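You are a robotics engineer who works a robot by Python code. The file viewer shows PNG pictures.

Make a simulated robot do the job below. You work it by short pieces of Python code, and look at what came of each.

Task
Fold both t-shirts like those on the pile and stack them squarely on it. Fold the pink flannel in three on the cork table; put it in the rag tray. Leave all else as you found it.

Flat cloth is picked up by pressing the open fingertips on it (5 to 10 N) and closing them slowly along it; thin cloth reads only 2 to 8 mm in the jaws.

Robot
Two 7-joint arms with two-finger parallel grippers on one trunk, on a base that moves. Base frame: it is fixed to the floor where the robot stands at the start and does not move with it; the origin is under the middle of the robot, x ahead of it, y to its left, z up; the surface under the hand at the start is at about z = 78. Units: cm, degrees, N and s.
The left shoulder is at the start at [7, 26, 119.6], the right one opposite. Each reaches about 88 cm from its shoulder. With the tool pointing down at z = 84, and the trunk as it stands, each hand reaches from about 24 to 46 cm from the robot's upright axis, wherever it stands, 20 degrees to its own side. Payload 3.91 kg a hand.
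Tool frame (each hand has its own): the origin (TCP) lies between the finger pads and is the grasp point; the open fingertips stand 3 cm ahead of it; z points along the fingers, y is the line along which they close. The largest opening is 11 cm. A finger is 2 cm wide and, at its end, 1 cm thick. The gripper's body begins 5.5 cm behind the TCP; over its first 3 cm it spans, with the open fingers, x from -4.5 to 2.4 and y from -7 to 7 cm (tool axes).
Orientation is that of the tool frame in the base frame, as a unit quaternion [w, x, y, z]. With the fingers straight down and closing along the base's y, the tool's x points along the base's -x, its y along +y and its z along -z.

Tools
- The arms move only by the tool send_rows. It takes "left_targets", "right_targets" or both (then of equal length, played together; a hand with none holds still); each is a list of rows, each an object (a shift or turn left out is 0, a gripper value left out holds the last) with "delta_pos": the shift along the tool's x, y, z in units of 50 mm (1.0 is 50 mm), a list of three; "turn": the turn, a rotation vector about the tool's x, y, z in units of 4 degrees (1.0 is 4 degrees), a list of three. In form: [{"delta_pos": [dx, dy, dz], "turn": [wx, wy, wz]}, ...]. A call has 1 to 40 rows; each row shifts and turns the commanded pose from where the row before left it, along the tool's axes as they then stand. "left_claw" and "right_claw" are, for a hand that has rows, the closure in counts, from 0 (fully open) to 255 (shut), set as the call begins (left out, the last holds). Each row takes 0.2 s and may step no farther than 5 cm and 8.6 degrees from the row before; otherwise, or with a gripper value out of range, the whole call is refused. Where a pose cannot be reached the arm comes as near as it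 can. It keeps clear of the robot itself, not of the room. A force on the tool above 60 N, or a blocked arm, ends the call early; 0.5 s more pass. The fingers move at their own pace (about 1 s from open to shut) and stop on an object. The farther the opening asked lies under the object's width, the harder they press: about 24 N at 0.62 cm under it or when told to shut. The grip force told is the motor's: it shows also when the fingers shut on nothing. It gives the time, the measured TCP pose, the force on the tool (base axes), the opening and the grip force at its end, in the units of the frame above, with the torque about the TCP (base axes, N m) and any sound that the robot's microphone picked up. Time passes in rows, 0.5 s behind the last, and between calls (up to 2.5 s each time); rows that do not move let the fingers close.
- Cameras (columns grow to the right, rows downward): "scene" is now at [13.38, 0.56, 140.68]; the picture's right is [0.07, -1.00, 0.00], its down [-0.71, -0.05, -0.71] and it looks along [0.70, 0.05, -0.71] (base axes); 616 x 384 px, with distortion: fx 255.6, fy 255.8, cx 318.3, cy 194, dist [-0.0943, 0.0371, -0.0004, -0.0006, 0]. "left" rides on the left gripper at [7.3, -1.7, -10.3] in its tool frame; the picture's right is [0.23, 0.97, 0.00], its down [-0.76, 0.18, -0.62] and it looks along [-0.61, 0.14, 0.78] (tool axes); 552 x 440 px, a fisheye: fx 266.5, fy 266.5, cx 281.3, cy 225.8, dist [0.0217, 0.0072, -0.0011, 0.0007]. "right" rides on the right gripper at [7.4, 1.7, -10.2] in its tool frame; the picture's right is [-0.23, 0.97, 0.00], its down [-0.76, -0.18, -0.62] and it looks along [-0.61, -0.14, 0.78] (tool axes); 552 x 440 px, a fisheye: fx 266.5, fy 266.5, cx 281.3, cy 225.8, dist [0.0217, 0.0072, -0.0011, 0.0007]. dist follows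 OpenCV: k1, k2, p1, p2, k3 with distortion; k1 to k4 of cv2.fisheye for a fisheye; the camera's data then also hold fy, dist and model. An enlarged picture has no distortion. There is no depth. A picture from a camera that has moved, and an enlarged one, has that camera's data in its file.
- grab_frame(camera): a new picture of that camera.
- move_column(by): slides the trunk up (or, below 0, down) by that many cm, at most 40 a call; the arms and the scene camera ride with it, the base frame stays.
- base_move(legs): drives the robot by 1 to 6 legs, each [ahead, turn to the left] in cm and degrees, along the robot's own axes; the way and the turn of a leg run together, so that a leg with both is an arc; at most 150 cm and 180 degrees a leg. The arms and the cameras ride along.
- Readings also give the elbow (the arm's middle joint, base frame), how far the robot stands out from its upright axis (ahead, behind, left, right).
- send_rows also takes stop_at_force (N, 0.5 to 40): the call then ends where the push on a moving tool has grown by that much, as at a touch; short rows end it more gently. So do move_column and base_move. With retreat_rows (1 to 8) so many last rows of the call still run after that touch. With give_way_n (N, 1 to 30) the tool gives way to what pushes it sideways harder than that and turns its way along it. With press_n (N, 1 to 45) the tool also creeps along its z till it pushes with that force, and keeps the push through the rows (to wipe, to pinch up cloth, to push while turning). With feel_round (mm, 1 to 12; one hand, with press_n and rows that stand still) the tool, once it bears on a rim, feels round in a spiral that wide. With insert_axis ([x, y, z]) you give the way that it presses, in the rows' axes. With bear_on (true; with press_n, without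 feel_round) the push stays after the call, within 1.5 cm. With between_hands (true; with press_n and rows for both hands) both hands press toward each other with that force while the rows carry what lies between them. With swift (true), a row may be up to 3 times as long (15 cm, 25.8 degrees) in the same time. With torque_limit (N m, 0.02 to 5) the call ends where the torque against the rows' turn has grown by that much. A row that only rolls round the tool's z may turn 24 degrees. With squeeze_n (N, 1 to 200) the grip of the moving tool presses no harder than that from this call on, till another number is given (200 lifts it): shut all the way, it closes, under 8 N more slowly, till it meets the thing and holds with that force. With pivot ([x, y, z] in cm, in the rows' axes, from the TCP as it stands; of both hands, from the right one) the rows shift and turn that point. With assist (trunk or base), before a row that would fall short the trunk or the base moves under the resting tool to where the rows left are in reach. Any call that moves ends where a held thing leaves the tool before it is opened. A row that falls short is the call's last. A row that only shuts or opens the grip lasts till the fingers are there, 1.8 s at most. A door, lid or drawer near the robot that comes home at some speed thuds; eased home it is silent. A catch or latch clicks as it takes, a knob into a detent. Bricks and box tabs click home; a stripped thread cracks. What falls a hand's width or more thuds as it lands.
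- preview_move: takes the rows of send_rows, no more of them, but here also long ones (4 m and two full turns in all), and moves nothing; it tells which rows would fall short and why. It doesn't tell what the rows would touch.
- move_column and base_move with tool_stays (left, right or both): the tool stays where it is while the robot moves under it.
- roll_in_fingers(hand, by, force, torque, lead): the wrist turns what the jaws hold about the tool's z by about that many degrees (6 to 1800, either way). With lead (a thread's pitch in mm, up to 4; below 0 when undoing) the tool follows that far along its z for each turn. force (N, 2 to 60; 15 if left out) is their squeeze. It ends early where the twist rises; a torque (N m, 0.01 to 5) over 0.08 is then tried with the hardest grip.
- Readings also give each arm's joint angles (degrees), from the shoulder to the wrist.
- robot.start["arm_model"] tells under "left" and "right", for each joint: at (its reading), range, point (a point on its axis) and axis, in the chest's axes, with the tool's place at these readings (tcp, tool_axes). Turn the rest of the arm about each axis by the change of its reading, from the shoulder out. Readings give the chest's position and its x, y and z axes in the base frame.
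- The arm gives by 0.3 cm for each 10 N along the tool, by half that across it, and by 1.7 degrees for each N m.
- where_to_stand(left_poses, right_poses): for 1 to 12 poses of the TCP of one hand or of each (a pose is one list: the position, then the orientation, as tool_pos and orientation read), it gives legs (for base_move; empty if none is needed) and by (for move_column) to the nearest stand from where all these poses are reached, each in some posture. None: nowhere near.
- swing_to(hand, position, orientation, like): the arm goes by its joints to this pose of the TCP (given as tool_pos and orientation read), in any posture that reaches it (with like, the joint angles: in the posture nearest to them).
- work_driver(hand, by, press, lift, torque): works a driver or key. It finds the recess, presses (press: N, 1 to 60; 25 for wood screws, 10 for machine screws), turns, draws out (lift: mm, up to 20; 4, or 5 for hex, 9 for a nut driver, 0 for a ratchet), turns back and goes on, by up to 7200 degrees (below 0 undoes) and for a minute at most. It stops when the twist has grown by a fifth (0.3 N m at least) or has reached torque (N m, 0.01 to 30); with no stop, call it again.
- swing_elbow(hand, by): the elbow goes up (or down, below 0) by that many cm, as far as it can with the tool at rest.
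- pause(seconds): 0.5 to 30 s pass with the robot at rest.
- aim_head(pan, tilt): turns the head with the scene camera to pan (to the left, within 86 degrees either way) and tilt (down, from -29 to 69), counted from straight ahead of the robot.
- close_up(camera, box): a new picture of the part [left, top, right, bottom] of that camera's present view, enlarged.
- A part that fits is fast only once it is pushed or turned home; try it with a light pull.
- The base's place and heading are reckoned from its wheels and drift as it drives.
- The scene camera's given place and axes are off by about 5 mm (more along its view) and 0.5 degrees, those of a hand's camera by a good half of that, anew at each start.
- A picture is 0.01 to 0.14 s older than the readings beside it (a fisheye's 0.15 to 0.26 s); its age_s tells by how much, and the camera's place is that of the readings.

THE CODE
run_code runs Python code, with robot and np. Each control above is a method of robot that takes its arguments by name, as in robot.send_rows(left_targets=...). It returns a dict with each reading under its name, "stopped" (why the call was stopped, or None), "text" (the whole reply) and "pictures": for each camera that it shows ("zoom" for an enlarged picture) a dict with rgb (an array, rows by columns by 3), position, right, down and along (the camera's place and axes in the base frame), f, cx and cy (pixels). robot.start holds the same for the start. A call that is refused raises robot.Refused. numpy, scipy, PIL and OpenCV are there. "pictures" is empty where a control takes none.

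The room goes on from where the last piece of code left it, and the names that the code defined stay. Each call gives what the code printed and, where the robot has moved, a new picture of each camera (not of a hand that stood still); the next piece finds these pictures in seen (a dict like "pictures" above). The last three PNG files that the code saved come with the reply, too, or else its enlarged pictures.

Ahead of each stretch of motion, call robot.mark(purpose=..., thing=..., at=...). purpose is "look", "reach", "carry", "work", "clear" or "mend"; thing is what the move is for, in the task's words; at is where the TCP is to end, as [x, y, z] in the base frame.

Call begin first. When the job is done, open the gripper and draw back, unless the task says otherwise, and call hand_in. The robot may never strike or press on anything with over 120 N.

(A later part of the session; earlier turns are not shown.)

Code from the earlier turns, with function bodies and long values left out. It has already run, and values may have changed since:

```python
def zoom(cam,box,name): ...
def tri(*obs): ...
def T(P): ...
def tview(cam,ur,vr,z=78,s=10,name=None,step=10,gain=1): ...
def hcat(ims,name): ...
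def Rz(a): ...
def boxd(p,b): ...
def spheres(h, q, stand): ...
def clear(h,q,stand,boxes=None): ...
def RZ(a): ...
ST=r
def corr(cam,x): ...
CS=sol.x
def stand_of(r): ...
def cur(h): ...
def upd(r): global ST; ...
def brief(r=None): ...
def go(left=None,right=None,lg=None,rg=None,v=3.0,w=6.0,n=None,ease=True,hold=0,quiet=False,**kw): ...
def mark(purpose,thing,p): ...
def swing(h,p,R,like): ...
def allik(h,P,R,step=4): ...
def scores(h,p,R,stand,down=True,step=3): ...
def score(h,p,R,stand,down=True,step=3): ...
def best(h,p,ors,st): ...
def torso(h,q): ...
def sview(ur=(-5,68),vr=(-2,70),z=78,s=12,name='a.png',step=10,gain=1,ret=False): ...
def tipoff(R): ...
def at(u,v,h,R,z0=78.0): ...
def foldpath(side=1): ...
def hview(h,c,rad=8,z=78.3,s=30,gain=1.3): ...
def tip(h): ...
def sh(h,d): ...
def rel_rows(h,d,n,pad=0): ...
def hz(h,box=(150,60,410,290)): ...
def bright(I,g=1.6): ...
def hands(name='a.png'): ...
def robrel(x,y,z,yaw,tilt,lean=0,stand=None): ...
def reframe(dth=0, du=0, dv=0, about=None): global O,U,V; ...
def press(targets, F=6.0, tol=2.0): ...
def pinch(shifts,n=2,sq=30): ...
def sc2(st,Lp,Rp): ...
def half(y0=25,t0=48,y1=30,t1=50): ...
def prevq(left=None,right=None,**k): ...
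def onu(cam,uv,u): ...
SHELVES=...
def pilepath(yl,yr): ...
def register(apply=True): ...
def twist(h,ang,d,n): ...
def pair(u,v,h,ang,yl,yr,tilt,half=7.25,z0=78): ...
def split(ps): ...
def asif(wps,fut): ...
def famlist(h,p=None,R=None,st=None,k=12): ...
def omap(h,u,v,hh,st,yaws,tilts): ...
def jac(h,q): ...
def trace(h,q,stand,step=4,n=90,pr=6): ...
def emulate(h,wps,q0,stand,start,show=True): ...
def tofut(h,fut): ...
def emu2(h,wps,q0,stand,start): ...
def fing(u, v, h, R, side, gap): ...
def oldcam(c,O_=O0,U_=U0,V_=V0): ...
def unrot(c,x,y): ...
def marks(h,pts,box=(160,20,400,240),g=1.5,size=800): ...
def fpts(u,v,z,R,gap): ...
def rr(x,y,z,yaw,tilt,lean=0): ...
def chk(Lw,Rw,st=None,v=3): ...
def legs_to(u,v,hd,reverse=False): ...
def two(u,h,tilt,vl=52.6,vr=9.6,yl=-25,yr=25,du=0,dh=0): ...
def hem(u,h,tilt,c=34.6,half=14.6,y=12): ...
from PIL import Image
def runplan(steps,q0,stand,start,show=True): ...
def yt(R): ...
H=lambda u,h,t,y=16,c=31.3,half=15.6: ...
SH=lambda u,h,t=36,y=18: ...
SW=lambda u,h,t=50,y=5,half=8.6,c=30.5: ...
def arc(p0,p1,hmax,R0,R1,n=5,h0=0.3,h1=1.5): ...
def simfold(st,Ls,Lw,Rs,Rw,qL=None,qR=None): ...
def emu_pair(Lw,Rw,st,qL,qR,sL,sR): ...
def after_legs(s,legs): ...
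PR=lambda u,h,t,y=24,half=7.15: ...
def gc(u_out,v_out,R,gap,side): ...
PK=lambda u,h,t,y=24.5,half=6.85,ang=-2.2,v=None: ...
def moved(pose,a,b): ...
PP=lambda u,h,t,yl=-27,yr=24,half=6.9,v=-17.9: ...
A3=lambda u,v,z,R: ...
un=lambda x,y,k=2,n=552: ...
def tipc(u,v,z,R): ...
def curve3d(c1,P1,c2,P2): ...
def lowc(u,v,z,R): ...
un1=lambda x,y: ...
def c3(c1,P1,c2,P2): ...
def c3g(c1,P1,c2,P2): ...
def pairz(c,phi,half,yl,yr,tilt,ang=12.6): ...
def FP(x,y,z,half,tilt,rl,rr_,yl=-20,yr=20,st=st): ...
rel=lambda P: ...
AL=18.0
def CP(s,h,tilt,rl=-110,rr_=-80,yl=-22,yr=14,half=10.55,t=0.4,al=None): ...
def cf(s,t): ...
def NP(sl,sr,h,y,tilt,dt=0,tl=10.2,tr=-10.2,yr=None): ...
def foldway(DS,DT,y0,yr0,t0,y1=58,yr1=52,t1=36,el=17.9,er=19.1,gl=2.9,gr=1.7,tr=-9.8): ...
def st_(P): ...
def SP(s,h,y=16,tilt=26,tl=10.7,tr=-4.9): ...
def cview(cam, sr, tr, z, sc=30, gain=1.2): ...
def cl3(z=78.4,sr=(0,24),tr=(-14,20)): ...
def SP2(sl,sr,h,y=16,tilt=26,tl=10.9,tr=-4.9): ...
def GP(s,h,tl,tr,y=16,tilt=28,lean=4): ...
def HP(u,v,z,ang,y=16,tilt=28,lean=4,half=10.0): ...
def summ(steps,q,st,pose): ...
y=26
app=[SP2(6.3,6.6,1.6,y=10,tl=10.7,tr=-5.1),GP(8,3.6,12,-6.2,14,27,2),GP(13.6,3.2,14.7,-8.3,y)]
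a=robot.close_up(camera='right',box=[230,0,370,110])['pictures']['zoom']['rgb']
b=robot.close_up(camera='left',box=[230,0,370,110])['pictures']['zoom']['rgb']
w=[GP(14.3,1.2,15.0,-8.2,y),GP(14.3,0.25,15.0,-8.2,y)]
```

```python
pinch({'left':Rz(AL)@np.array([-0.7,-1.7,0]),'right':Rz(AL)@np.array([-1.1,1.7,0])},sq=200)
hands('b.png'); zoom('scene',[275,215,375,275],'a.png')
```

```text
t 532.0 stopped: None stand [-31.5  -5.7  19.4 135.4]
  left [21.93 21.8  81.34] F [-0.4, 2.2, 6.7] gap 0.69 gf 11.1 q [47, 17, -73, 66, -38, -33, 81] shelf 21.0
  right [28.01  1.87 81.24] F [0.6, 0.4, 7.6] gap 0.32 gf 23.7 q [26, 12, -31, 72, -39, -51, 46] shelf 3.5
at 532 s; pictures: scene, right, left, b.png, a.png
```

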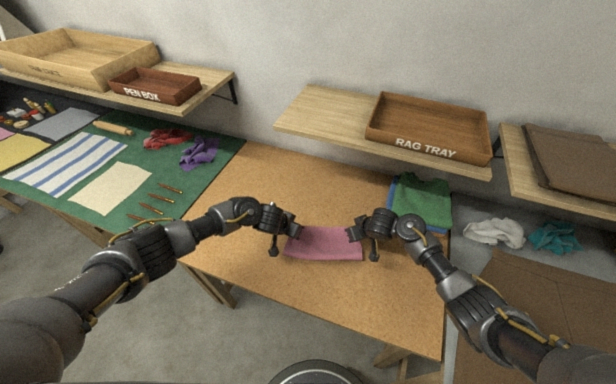

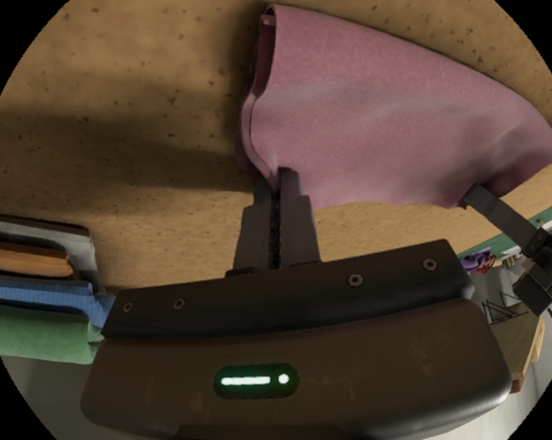

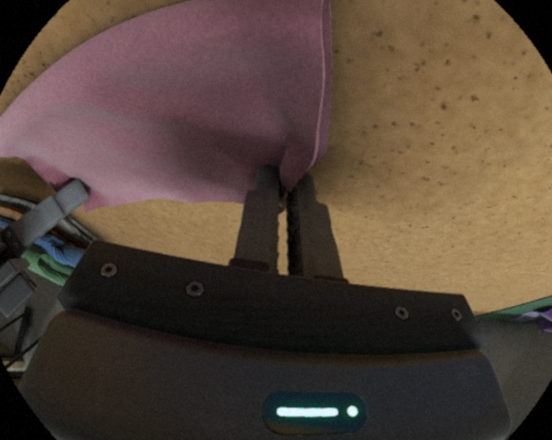

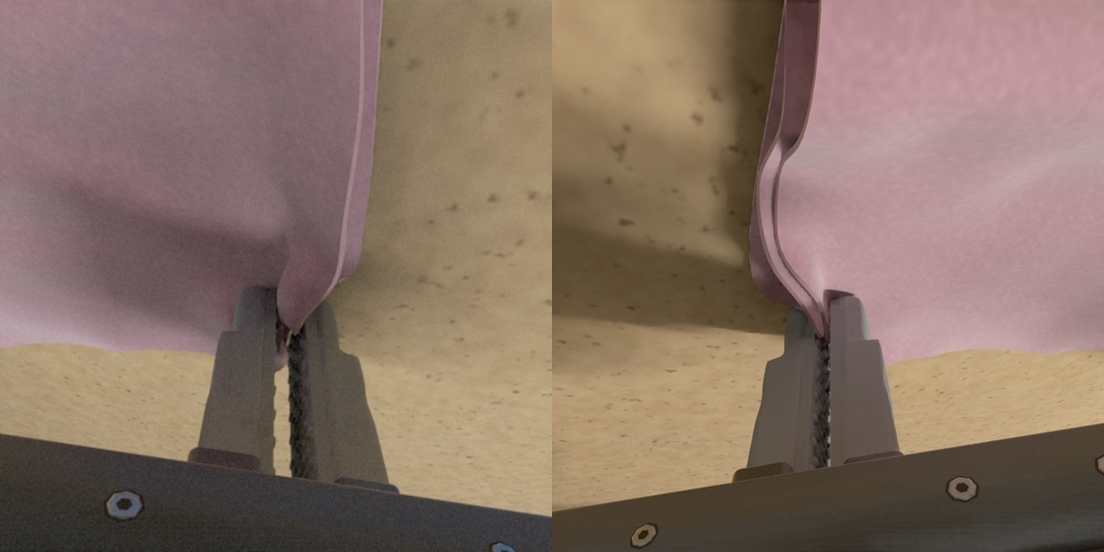

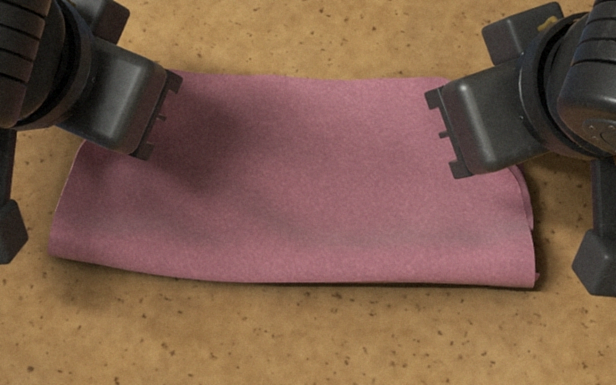

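```python
tl_,tr_=tip('left'),tip('right'); mid=(tl_+tr_)/2; dv=tl_-tr_; HALF=np.linalg.norm(dv[:2])/2; ANG=np.degrees(np.arctan2(-dv[0],dv[1])); print(mid,HALF,ANG)
cu,cv=mid[:2]
lift=[HP(cu-0.8,cv-0.25,82,ANG,y,tilt=30,half=HALF),HP(cu-3,cv-1,92,AL,y,tilt=38,half=HALF),HP(cu-2.5,cv-0.8,110,AL,y,tilt=54,half=HALF),HP(cu-0.5,cv-0.2,121.5,AL,y,tilt=62,half=HALF)]
Lw,Rw=split(lift); Lw=list(Lw); Rw=list(Rw); ok=chk(Lw,Rw)
for k in range(1,5):
    Q,_=emu2('right',Rw[:k],ST['right_joint angles'],stand_of(ST),cur('right')); print(k,Q[-1].round(),round(clear('right',Q[-1],stand_of(ST)),1))
if ok:
    mark('carry','pink flannel',(53.5,-10.6,116))
    go(Lw[:2],Rw[:2],v=1.6,w=4)
    hands('b.png'); zoom('scene',[255,170,395,280],'a.png')
```

```text
[25.49 12.   78.28] 9.90824488652502 17.03681505310187
  left err 0.0 end [ 74.  30. -57. 125. -77. -49. 137.] shelf 17.5 elbow z 127
  right err 0.0 end [ 69.  34. -49. 129. -84. -48. 139.] shelf 3.6 elbow z 126
  every row is in reach
1 [ 24.  13. -27.  81. -46. -57.  52.] 5.1
2 [ 22.  12. -16. 102. -70. -64.  70.] 10.0
3 [ 48.  29. -39. 125. -84. -55. 122.] 8.8
4 [ 69.  34. -49. 129. -84. -48. 139.] 9.4
t 534.5 stopped: None stand [-31.3  -5.6  19.4 135.3]
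  left [18.31 20.83 94.56] F [0.2, 0.4, -0.5] gap 0.35 gf 3.3 q [48, 28, -67, 101, -49, -49, 98] shelf 19.1
  right [24.93  0.75 94.54] F [-0.1, 0.8, 0.2] gap 0.3 gf 23.9 q [22, 12, -16, 101, -71, -64, 72] shelf 10.1
at 535 s; pictures: scene, right, left, b.png, a.png
```

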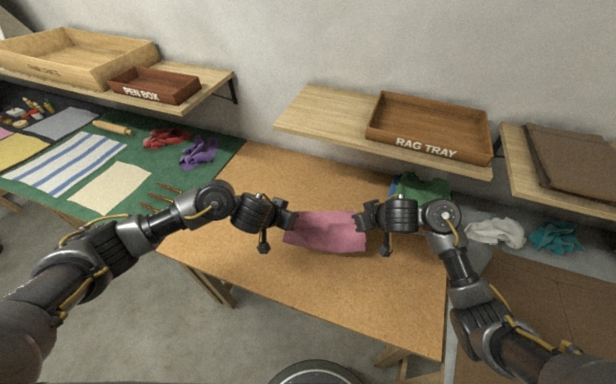

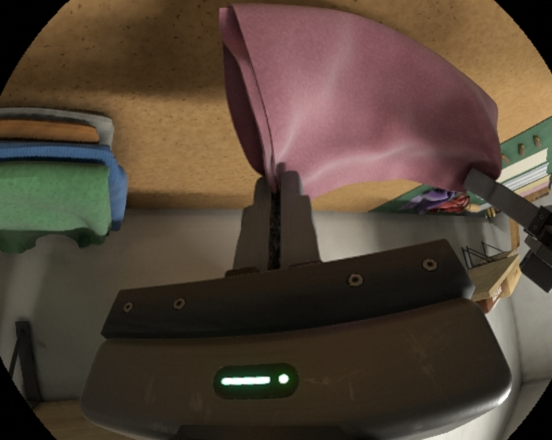

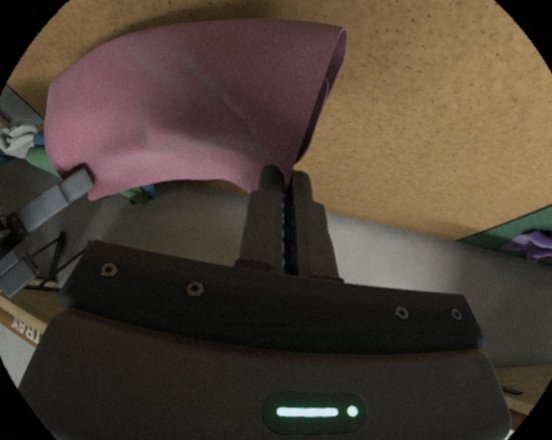

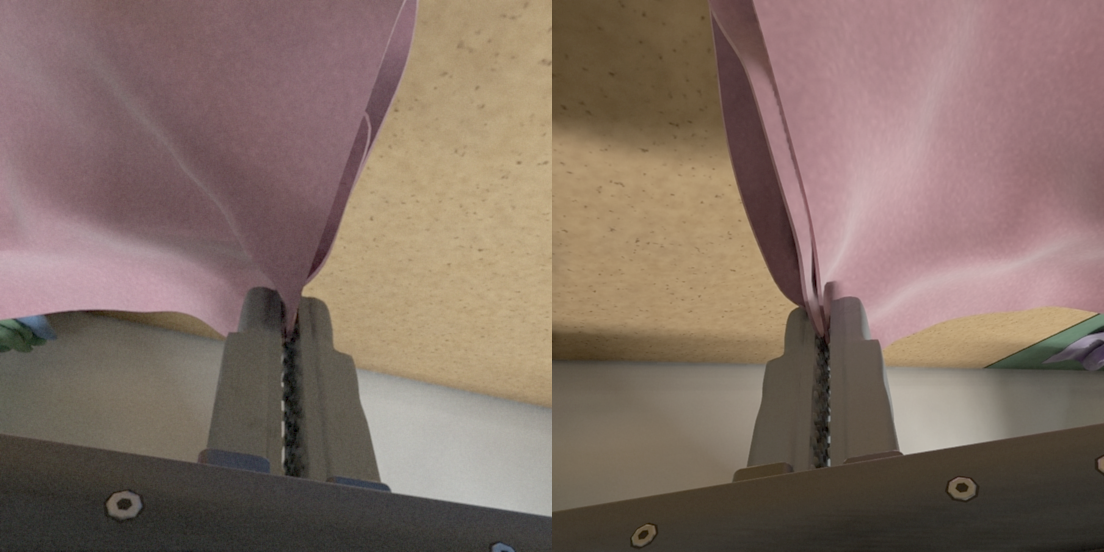

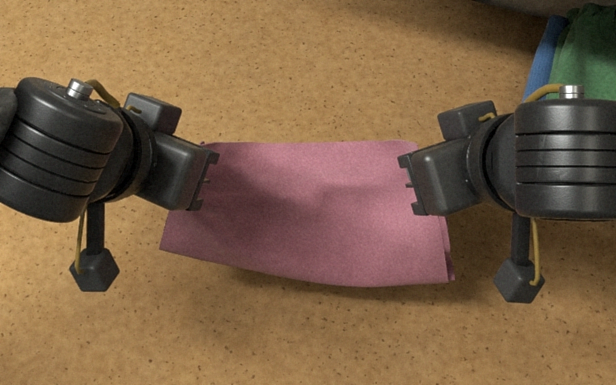

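```python
r=robot.grab_frame(camera='left'); print(r['text'][:1500]); print({k:v for k,v in r.items() if 'gap' in k or 'gripper' in k})
a=robot.close_up(camera='left',box=[245,130,335,220])['pictures']['zoom']['rgb']
b=robot.close_up(camera='right',box=[230,130,320,220])['pictures']['zoom']['rgb']
hcat([bright(Image.fromarray(a)),bright(Image.fromarray(b))],'a.png')
```

```text
taken
{}
at 535 s; pictures: a.png
```

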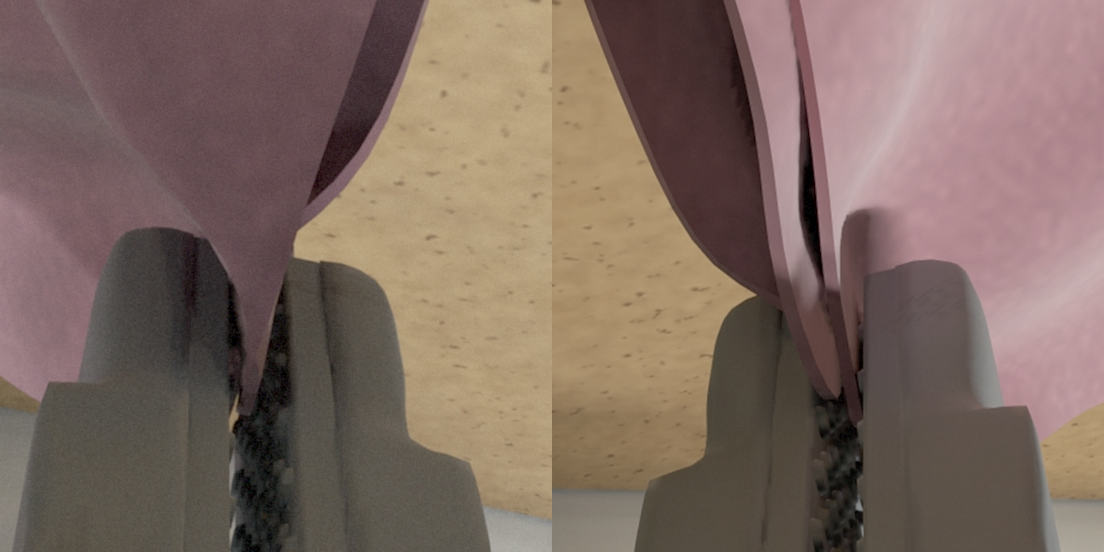

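```python
upd(robot.move_column(by=7.4)); brief()
hands('b.png')
```

```text
t 536.2 stopped: None stand [-31.3  -5.6  19.4 142.8]
  left [ 18.33  20.78 101.86] F [0.3, 0.3, -0.4] gap 0.35 gf 2.9 q [48, 28, -68, 100, -48, -49, 97] shelf 17.0
  right [ 24.92   0.74 101.91] F [0.5, 0.8, 0.0] gap 0.3 gf 23.9 q [22, 12, -17, 101, -70, -64, 70] shelf 6.4
at 536 s; pictures: scene, right, left, b.png
```

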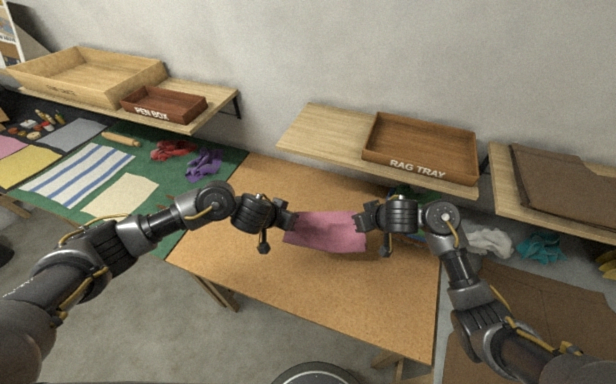

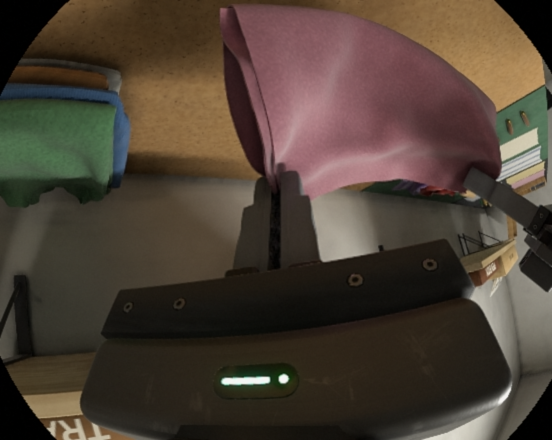

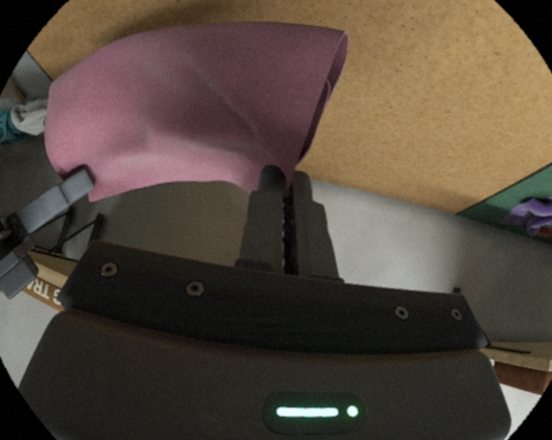

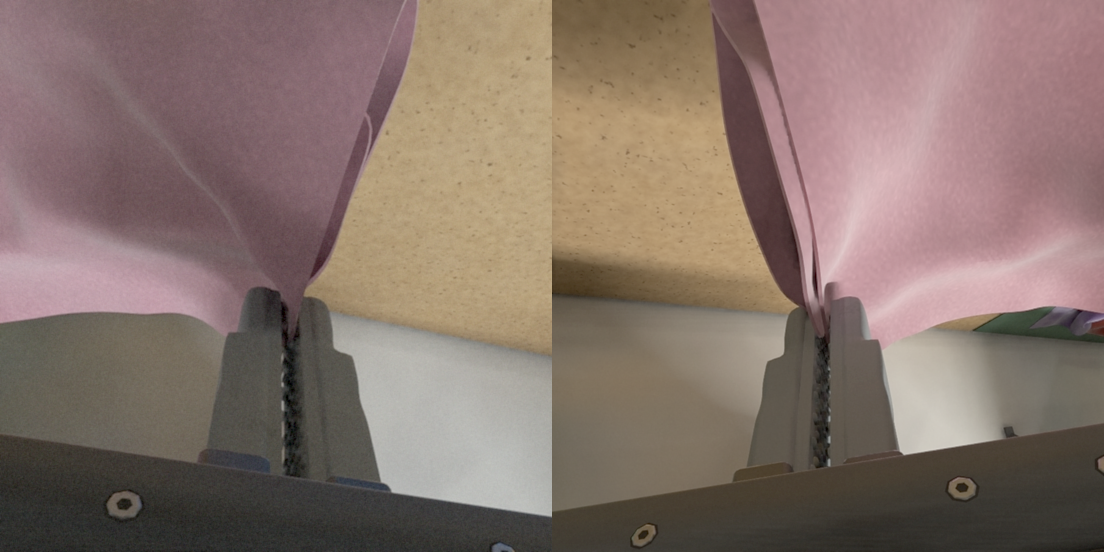

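```python
H2=HALF-0.1
lift=[HP(cu-4,cv-1.2,112,AL,y,tilt=50,half=H2),HP(cu-2.5,cv-0.8,122,AL,y,tilt=57,half=H2),HP(cu,cv,128.5,AL,y,tilt=60,half=H2)]
Lw,Rw=map(list,split(lift)); ok=chk(Lw,Rw)
s0=stand_of(ST); q0={h:ST[h+'_joint angles'] for h in ('left','right')}; p0={h:cur(h) for h in q0}
q,pose,o1=summ(lift,q0,s0,p0); print(o1)
for f in (0.33,0.66,1):
    s2=after_legs(s0,[[9*f,-24.4*f]]); print(np.round(s2,1),[round(clear(h,q[h],s2),1) for h in q])
if ok and min(o1[h][2] for h in o1)>3:
    go(Lw,Rw,v=2.2,w=4)
    hands('b.png')
```

```text
left err 0.0 end [ 75.  30. -58. 124. -78. -47. 137.] shelf 17.3 elbow z 135
  right err 0.0 end [ 70.  33. -50. 127. -84. -46. 139.] shelf 6.5 elbow z 134
  every row is in reach
{'left': (np.float64(0.0), 6, 17.3, 8.1, [75, 30, -58, 124, -78, -47, 137]), 'right': (np.float64(0.0), 0, 6.5, 5.6, [70, 33, -50, 127, -84, -46, 139])}
[-28.4  -4.8  11.4 142.8] [np.float64(20.4), np.float64(15.6)]
[-25.5  -4.5   3.3 142.8] [np.float64(16.0), np.float64(15.4)]
[-22.4  -4.5  -5.  142.8] [np.float64(14.3), np.float64(14.0)]
t 540.3 stopped: None stand [-31.3  -5.6  19.4 142.7]
  left [ 20.2   21.82 130.78] F [0.3, 0.0, -0.7] gap 0.35 gf 3.5 q [82, 32, -70, 124, -69, -46, 139] shelf 24.1
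  right [ 26.9    0.97 130.69] F [0.4, 0.9, 0.0] gap 0.3 gf 23.8 q [79, 38, -64, 128, -72, -46, 140] shelf 17.8
at 540 s; pictures: scene, right, left, b.png
```

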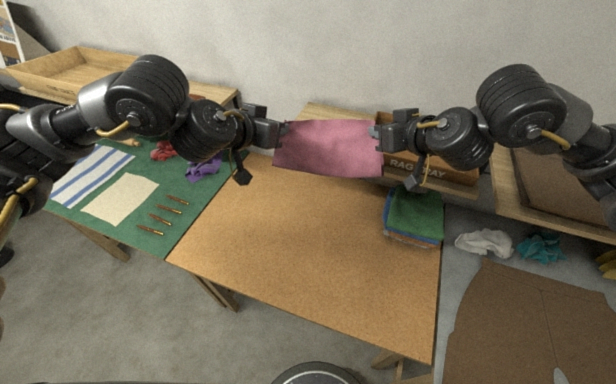

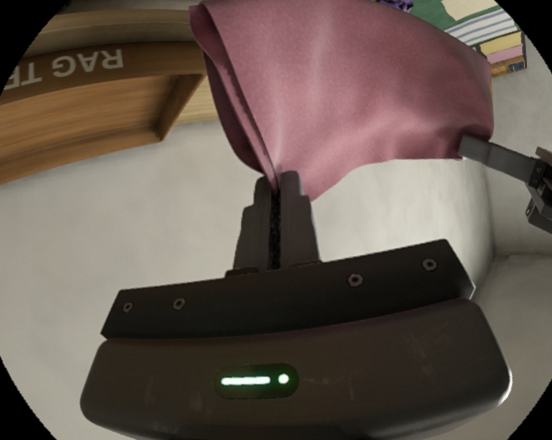

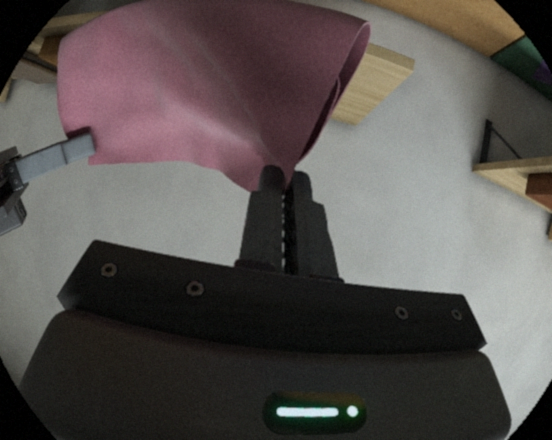

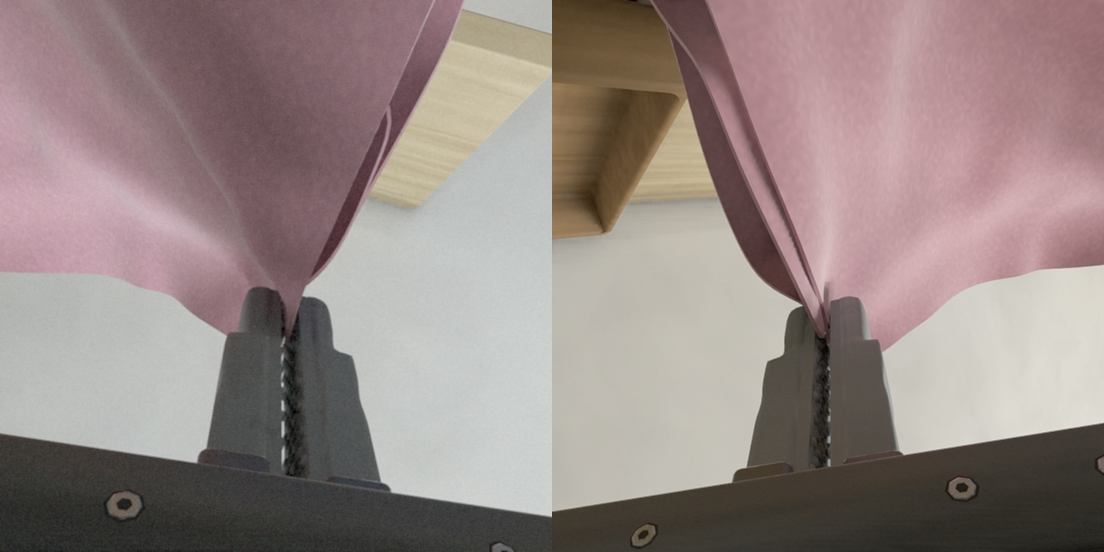

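```python
upd(robot.base_move(legs=[[9,-24.4]])); brief(); register(); print(tip('left'),tip('right'))
ptray=corr(zoom('scene',[190,80,440,236],'a.png'),CS)
tview(ptray,(30,66),(-32,12),116,22,'b.png',2,1.3)
```

```text
t 542.5 stopped: None stand [-22.6  -4.7  -5.3 142.7]
  left [ 35.72  -1.26 130.71] F [0.6, -0.3, -0.4] gap 0.35 gf 3.0 q [82, 33, -69, 124, -68, -46, 139] shelf 14.5
  right [ 32.98 -23.01 130.62] F [0.4, 0.3, -0.1] gap 0.3 gf 23.7 q [79, 38, -64, 128, -73, -46, 140] shelf 13.8
register [-0.45 -0.09 -0.1 ] n 43 inliers [14, 16, 12]
[ 37.73  -2.34 128.52] [ 35.4  -21.9  128.44]
at 543 s; pictures: scene, right, left, a.png, b.png
```

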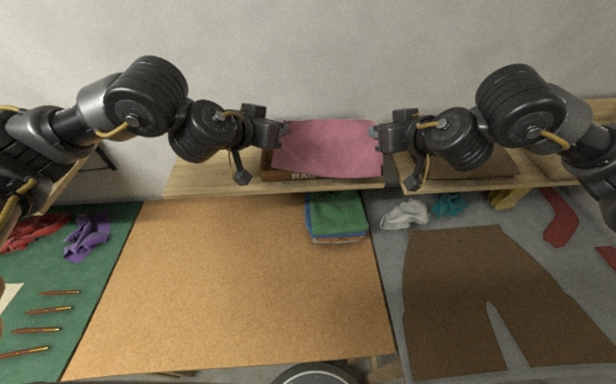

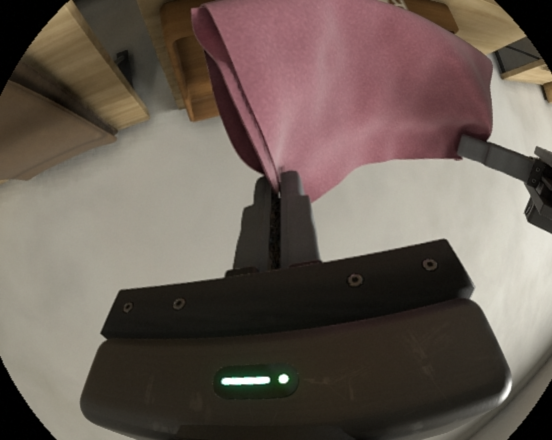

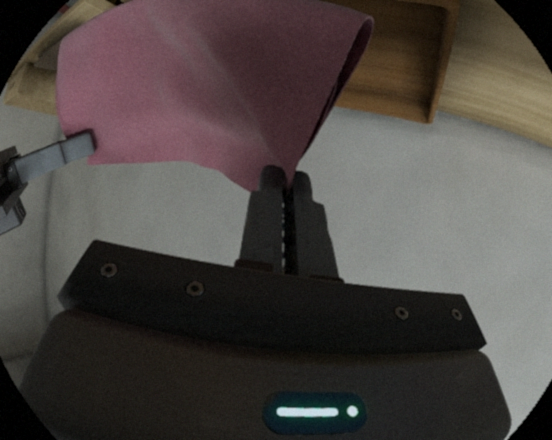

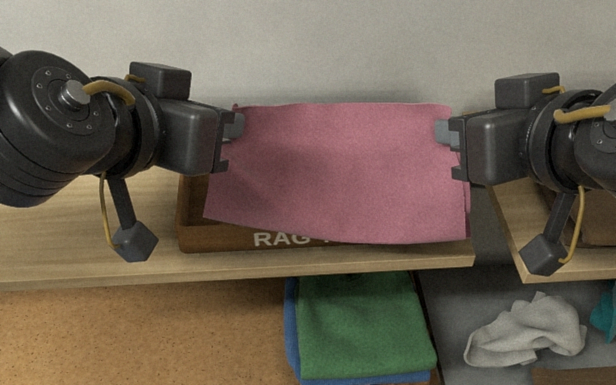

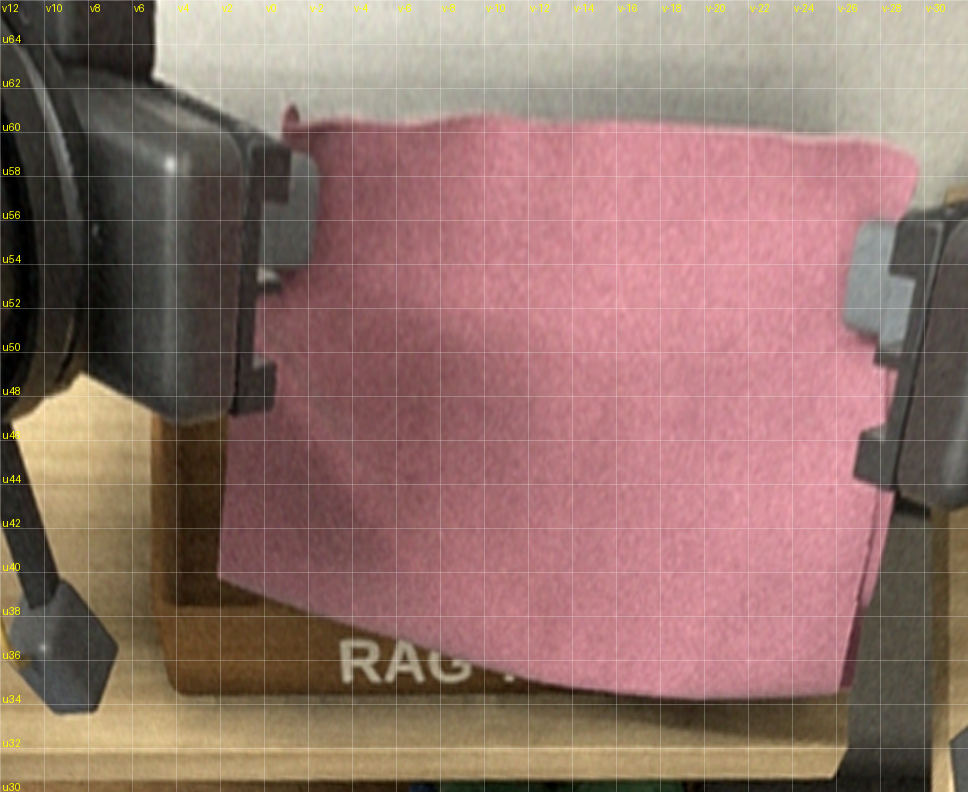

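```python
cl=robot.grab_frame(camera='left')['pictures']['left']; cr=robot.grab_frame(camera='right')['pictures']['right']
for nm,o in {'L':((ptray,(203,217)),(cl,(372,20))),'L2':((ptray,(203,217)),(cr,(491,62))),'R':((ptray,(465,240)),(cr,(200,5))),'R2':((ptray,(465,240)),(cl,(60,43)))}.items():
    P,e=tri(*o); print(nm,T(P),e)
hcat([bright(Image.fromarray(cl['rgb'])),bright(Image.fromarray(cr['rgb']))],'a.png')
```

```text
L [ 35.07   1.28 120.34] [0.06, 0.06]
L2 [ 33.88   0.98 122.08] [0.39, 0.39]
R [ 30.32 -24.13 120.7 ] [0.29, 0.29]
R2 [ 29.7  -23.87 121.  ] [0.04, 0.04]
at 543 s; pictures: a.png
```

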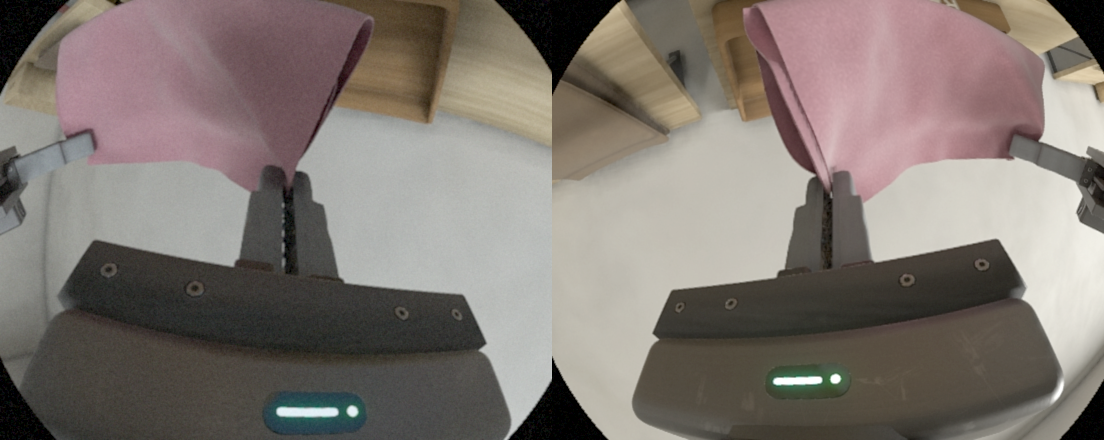

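```python
lay=[HP(43,-11.2,128,-3,y,tilt=57,half=H2),HP(48,-10.7,126,-1,y,tilt=52,half=H2),HP(49.4,-10.7,120.5,-1,y,tilt=45,half=H2),HP(51.8,-10.7,117,-1,y,tilt=39,half=HALF),HP(53.0,-10.7,113.7,-1,y,tilt=33,half=HALF)]
Lw,Rw=map(list,split(lay)); ok=chk(Lw,Rw)
s0=stand_of(ST); q={h:ST[h+'_joint angles'] for h in ('left','right')}; pose={h:cur(h) for h in q}
for k in lay:
    q,pose,o=summ([k],q,s0,pose); print(o)
for h in q:
    C,r=spheres(h,q[h],s0)
    d=np.array([boxd(C,b)-r for b in SHELVES]); 
    for i in np.argsort(d.min(0))[:5]: print(h,C[i].round(1),r[i],d[:,i].min().round(1),SHELVES[d[:,i].argmin()])
    p,R=pose[h]; print('cam',(p+R@np.array([7.3,-1.7 if h=='left' else 1.7,-10.3])).round(1))
```

```text
left err 0.0 end [ 81.  16. -76.  61. -61. -20. 103.] shelf 2.9 elbow z 137
  right err 0.0 end [ 80.  13. -72.  51. -61. -15.  89.] shelf 2.6 elbow z 137
  every row is in reach
{'left': (np.float64(0.0), 16, 13.1, 9.1, [81, 32, -68, 111, -64, -41, 128]), 'right': (np.float64(0.0), 12, 10.4, 9.6, [77, 34, -61, 109, -63, -37, 118])}
{'left': (np.float64(0.0), 20, 10.8, 8.7, [82, 29, -69, 97, -62, -36, 120]), 'right': (np.float64(0.0), 21, 9.2, 8.7, [78, 29, -63, 92, -60, -29, 106])}
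{'left': (np.float64(0.0), 22, 6.9, 8.2, [80, 26, -72, 88, -61, -32, 115]), 'right': (np.float64(0.0), 24, 5.7, 8.0, [77, 25, -66, 81, -60, -26, 101])}
{'left': (np.float64(0.0), 23, 4.8, 7.4, [80, 21, -74, 74, -60, -26, 108]), 'right': (np.float64(0.0), 23, 4.0, 7.0, [79, 19, -69, 66, -60, -21, 95])}
{'left': (np.float64(0.0), 22, 2.9, 6.5, [81, 16, -76, 61, -61, -20, 103]), 'right': (np.float64(0.0), 22, 2.6, 5.9, [80, 13, -72, 51, -61, -15, 89])}
left [ 41.8   5.7 121.9] 2.8 2.9 ((37.7, 60), (4.5, 5.4), (112, 116.2))
left [ 51.5   0.4 118.3] 1.5 3.1 ((37.7, 60), (4.5, 5.4), (112, 116.2))
left [ 51.8   6.3 123.5] 3.5 3.9 ((37.7, 60), (4.5, 5.4), (112, 116.2))
left [ 49.5   1.9 123.9] 3.5 4.6 ((37.7, 60), (4.5, 5.4), (112, 116.2))
left [ 46.9   3.4 126.7] 4.5 6.0 ((37.7, 60), (4.5, 5.4), (112, 116.2))
cam [ 41.3   3.9 121.4]
right [ 41.2 -26.7 121.9] 2.8 2.6 ((32.5, 63), (-150, -30.4), (110.6, 118))
right [ 51.2 -27.7 123.5] 3.5 2.7 ((32.5, 63), (-150, -30.4), (110.6, 118))
right [ 51.1 -21.8 118.3] 1.5 3.1 ((37.7, 60), (-26.8, -25.9), (112, 116.2))
right [ 49.1 -23.1 123.9] 3.5 4.7 ((37.7, 60), (-26.8, -25.9), (112, 116.2))
right [ 46.4 -24.6 126.7] 4.5 5.9 ((32.5, 63), (-150, -30.4), (110.6, 118))
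cam [ 40.8 -24.9 121.4]
at 543 s; pictures: scene
```

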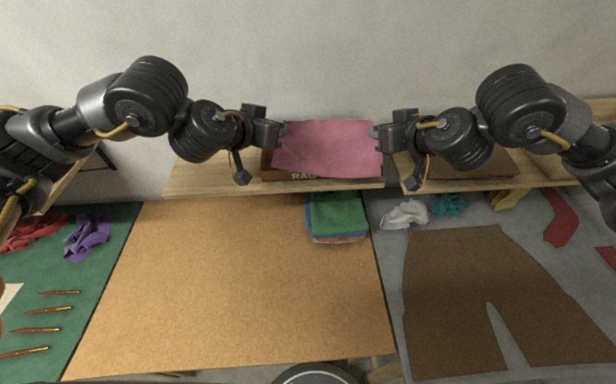

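```python
mark('carry','pink flannel',Lw[-1][0])
go(Lw,Rw,v=1.5,w=3.5)
ptray=corr(zoom('scene',[230,105,410,218],'a.png'),CS)
tview(ptray,(30,66),(-32,12),113,22,'c.png',2,1.3)
hands('b.png')
```

```text
t 547.8 stopped: None stand [-22.5  -4.8  -4.8 142.8]
  left [ 52.27  -0.1  116.73] F [0.4, 0.2, -0.2] gap 0.35 gf 3.1 q [80, 16, -75, 61, -62, -21, 102] shelf 3.0
  right [ 51.93 -21.14 116.74] F [0.3, 0.8, 0.4] gap 0.3 gf 23.8 q [80, 13, -71, 51, -62, -16, 89] shelf 2.7
at 548 s; pictures: scene, right, left, a.png, c.png, b.png
```

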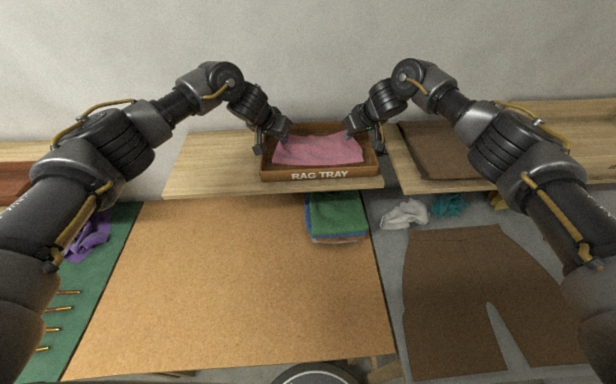

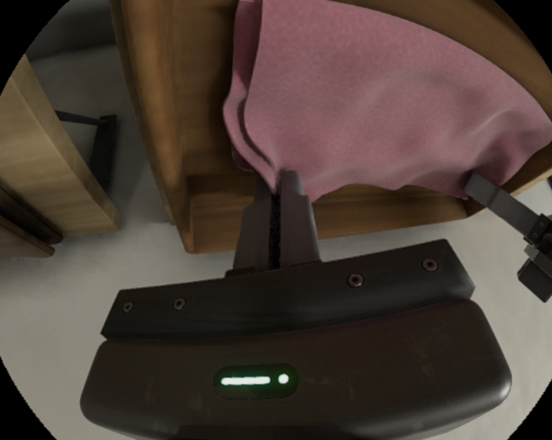

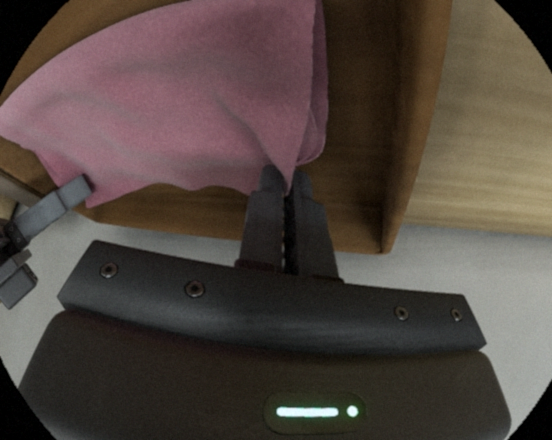

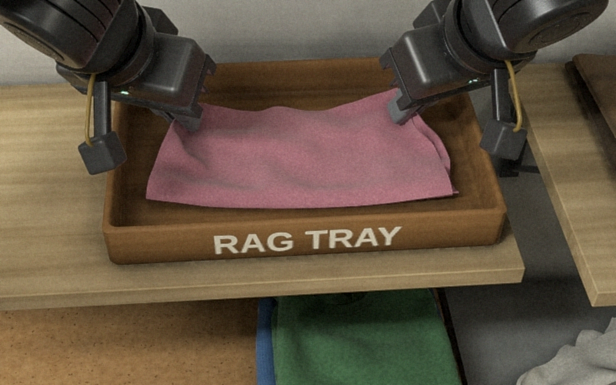

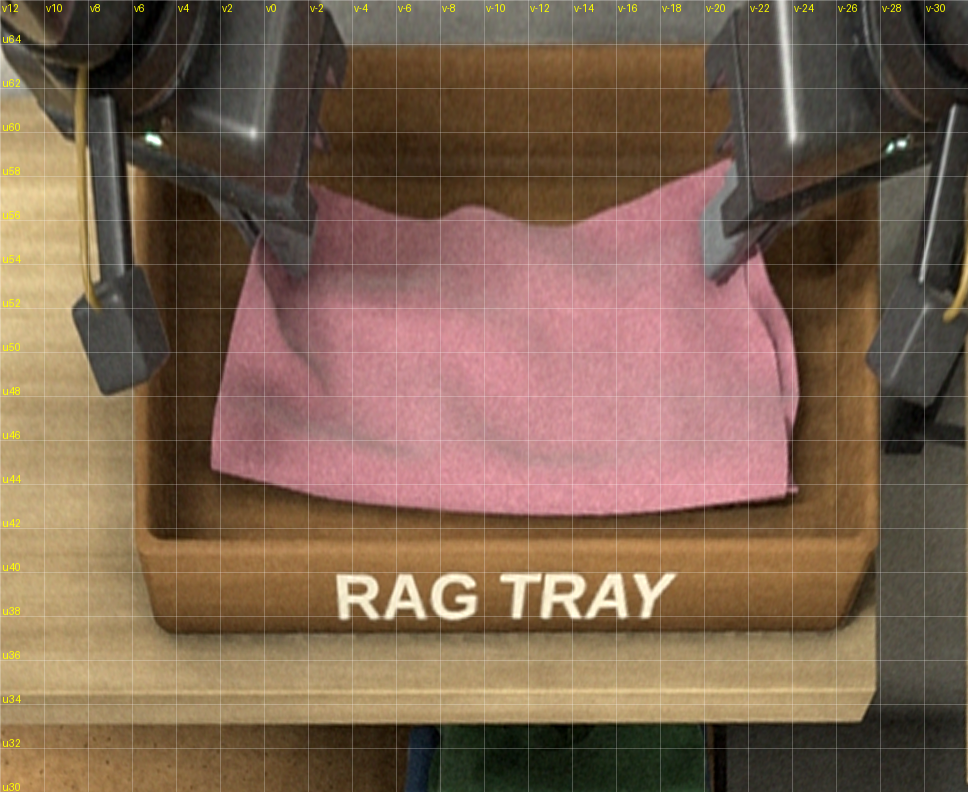

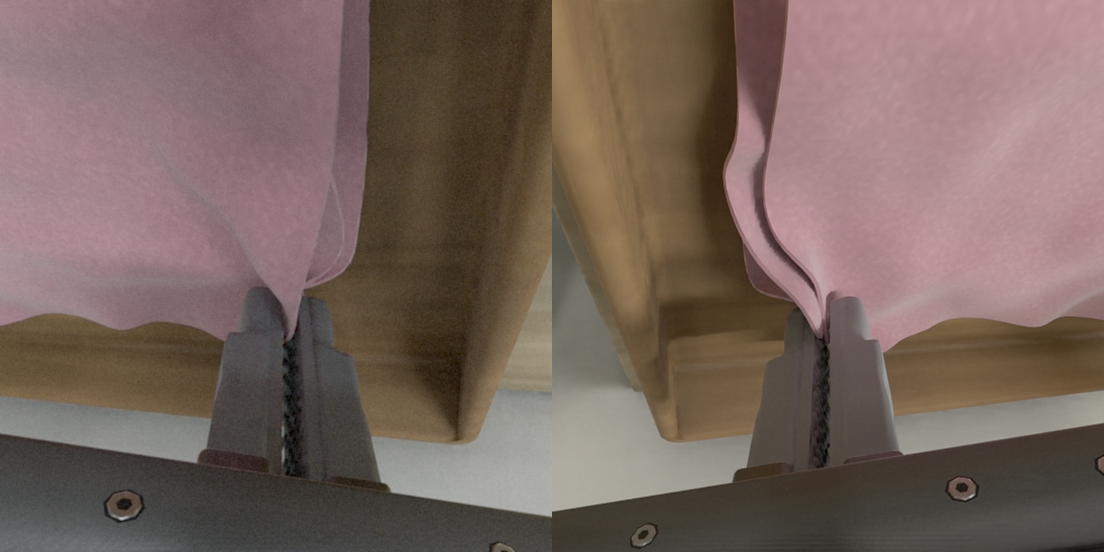

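```python
rel=[HP(53.4,-10.65,113.6,-1,y,tilt=33,half=HALF+1.1)]
Lr,Rr=map(list,split(rel))
mark('clear','pink flannel',(45,-10.6,128))
go(Lr,Rr,lg=2.6,rg=2.6,n=3,ease=False)
ptray=corr(zoom('scene',[230,105,410,218],'a.png'),CS)
hands('b.png')
```

```text
t 548.9 stopped: None stand [-22.4  -4.8  -4.8 142.8]
  left [ 52.86   1.04 116.51] F [0.4, 0.3, -0.4] gap 2.54 gf 0.0 q [80, 17, -75, 60, -61, -20, 101] shelf 2.1
  right [ 52.41 -22.19 116.53] F [0.3, 0.8, 0.2] gap 2.61 gf 0.0 q [80, 13, -72, 48, -61, -14, 86] shelf 1.8
at 549 s; pictures: scene, right, left, a.png, b.png
```

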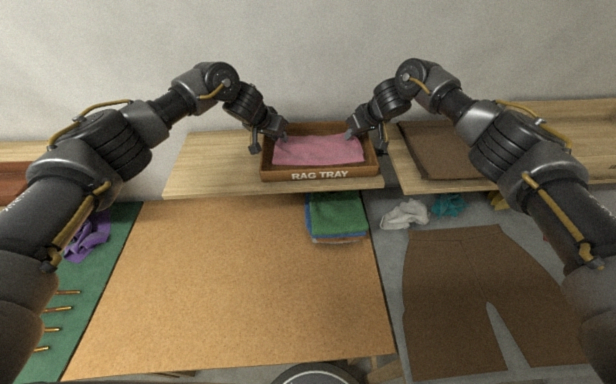

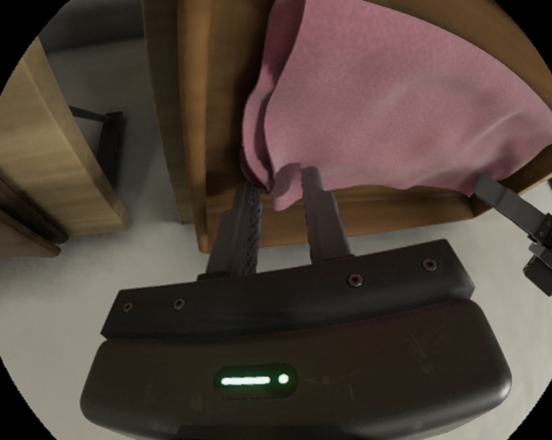

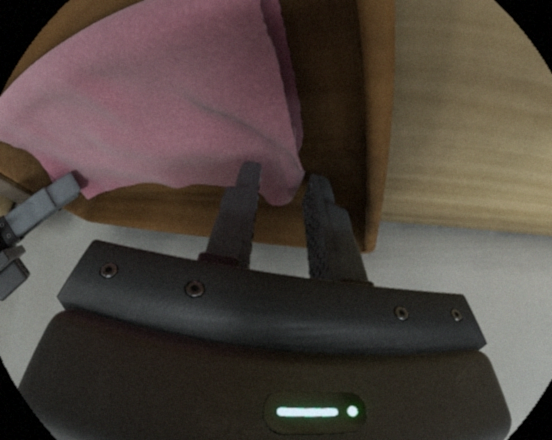

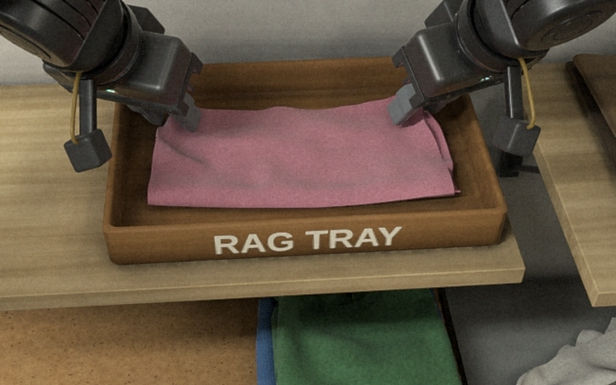

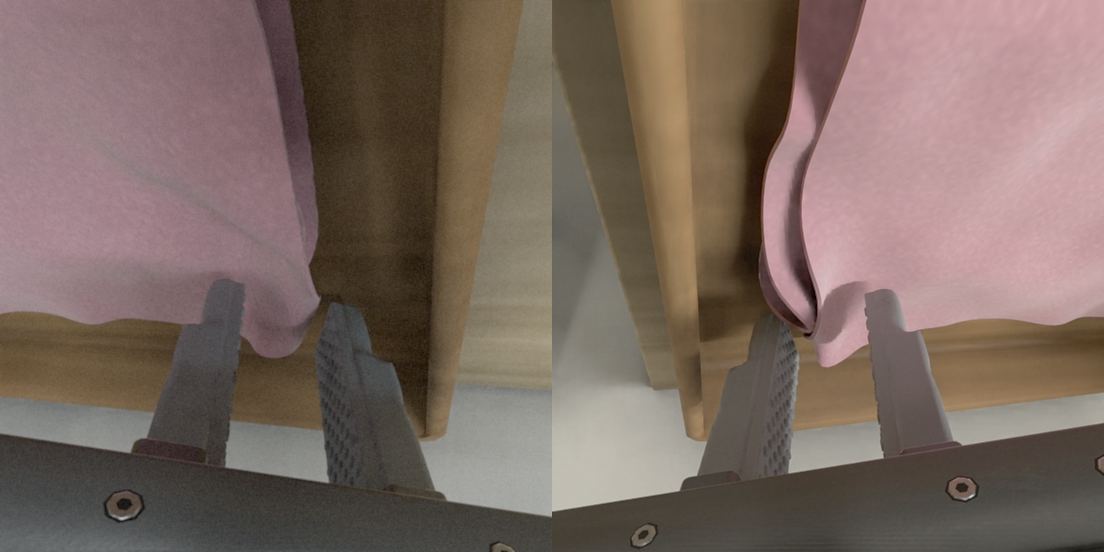

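```python
out=[HP(54.8,-10.7,114.0,-1,y,tilt=33,half=HALF+1.5),HP(55.3,-10.7,116,-1,y,tilt=34,half=HALF+1.6),HP(53.5,-10.6,120.5,-1,y,tilt=38,half=HALF+1.8)]
Lo,Ro=map(list,split(out))
if chk(Lo,Ro):
    go(Lo,Ro,v=1.2,w=3)
    ptray=corr(zoom('scene',[245,112,395,206],'a.png'),CS)
    tview(ptray,(34,64),(-30,9),113.2,25,'c.png',2,1.3)
    hands('b.png')
```

```text
left err 0.0 end [ 84.  21. -71.  68. -64. -22. 106.] shelf 1.9 elbow z 140
  right err 0.0 end [ 83.  17. -68.  58. -64. -16.  91.] shelf 1.8 elbow z 140
  every row is in reach
t 551.2 stopped: None stand [-22.4  -4.8  -4.8 142.8]
  left [ 52.68   1.85 123.35] F [0.5, 0.3, -0.3] gap 2.54 gf 0.1 q [84, 21, -72, 68, -64, -21, 106] shelf 7.5
  right [ 52.34 -23.08 123.38] F [0.6, 0.5, 0.2] gap 2.61 gf 0.0 q [83, 17, -67, 58, -64, -17, 91] shelf 6.9
at 551 s; pictures: scene, right, left, a.png, c.png, b.png
```

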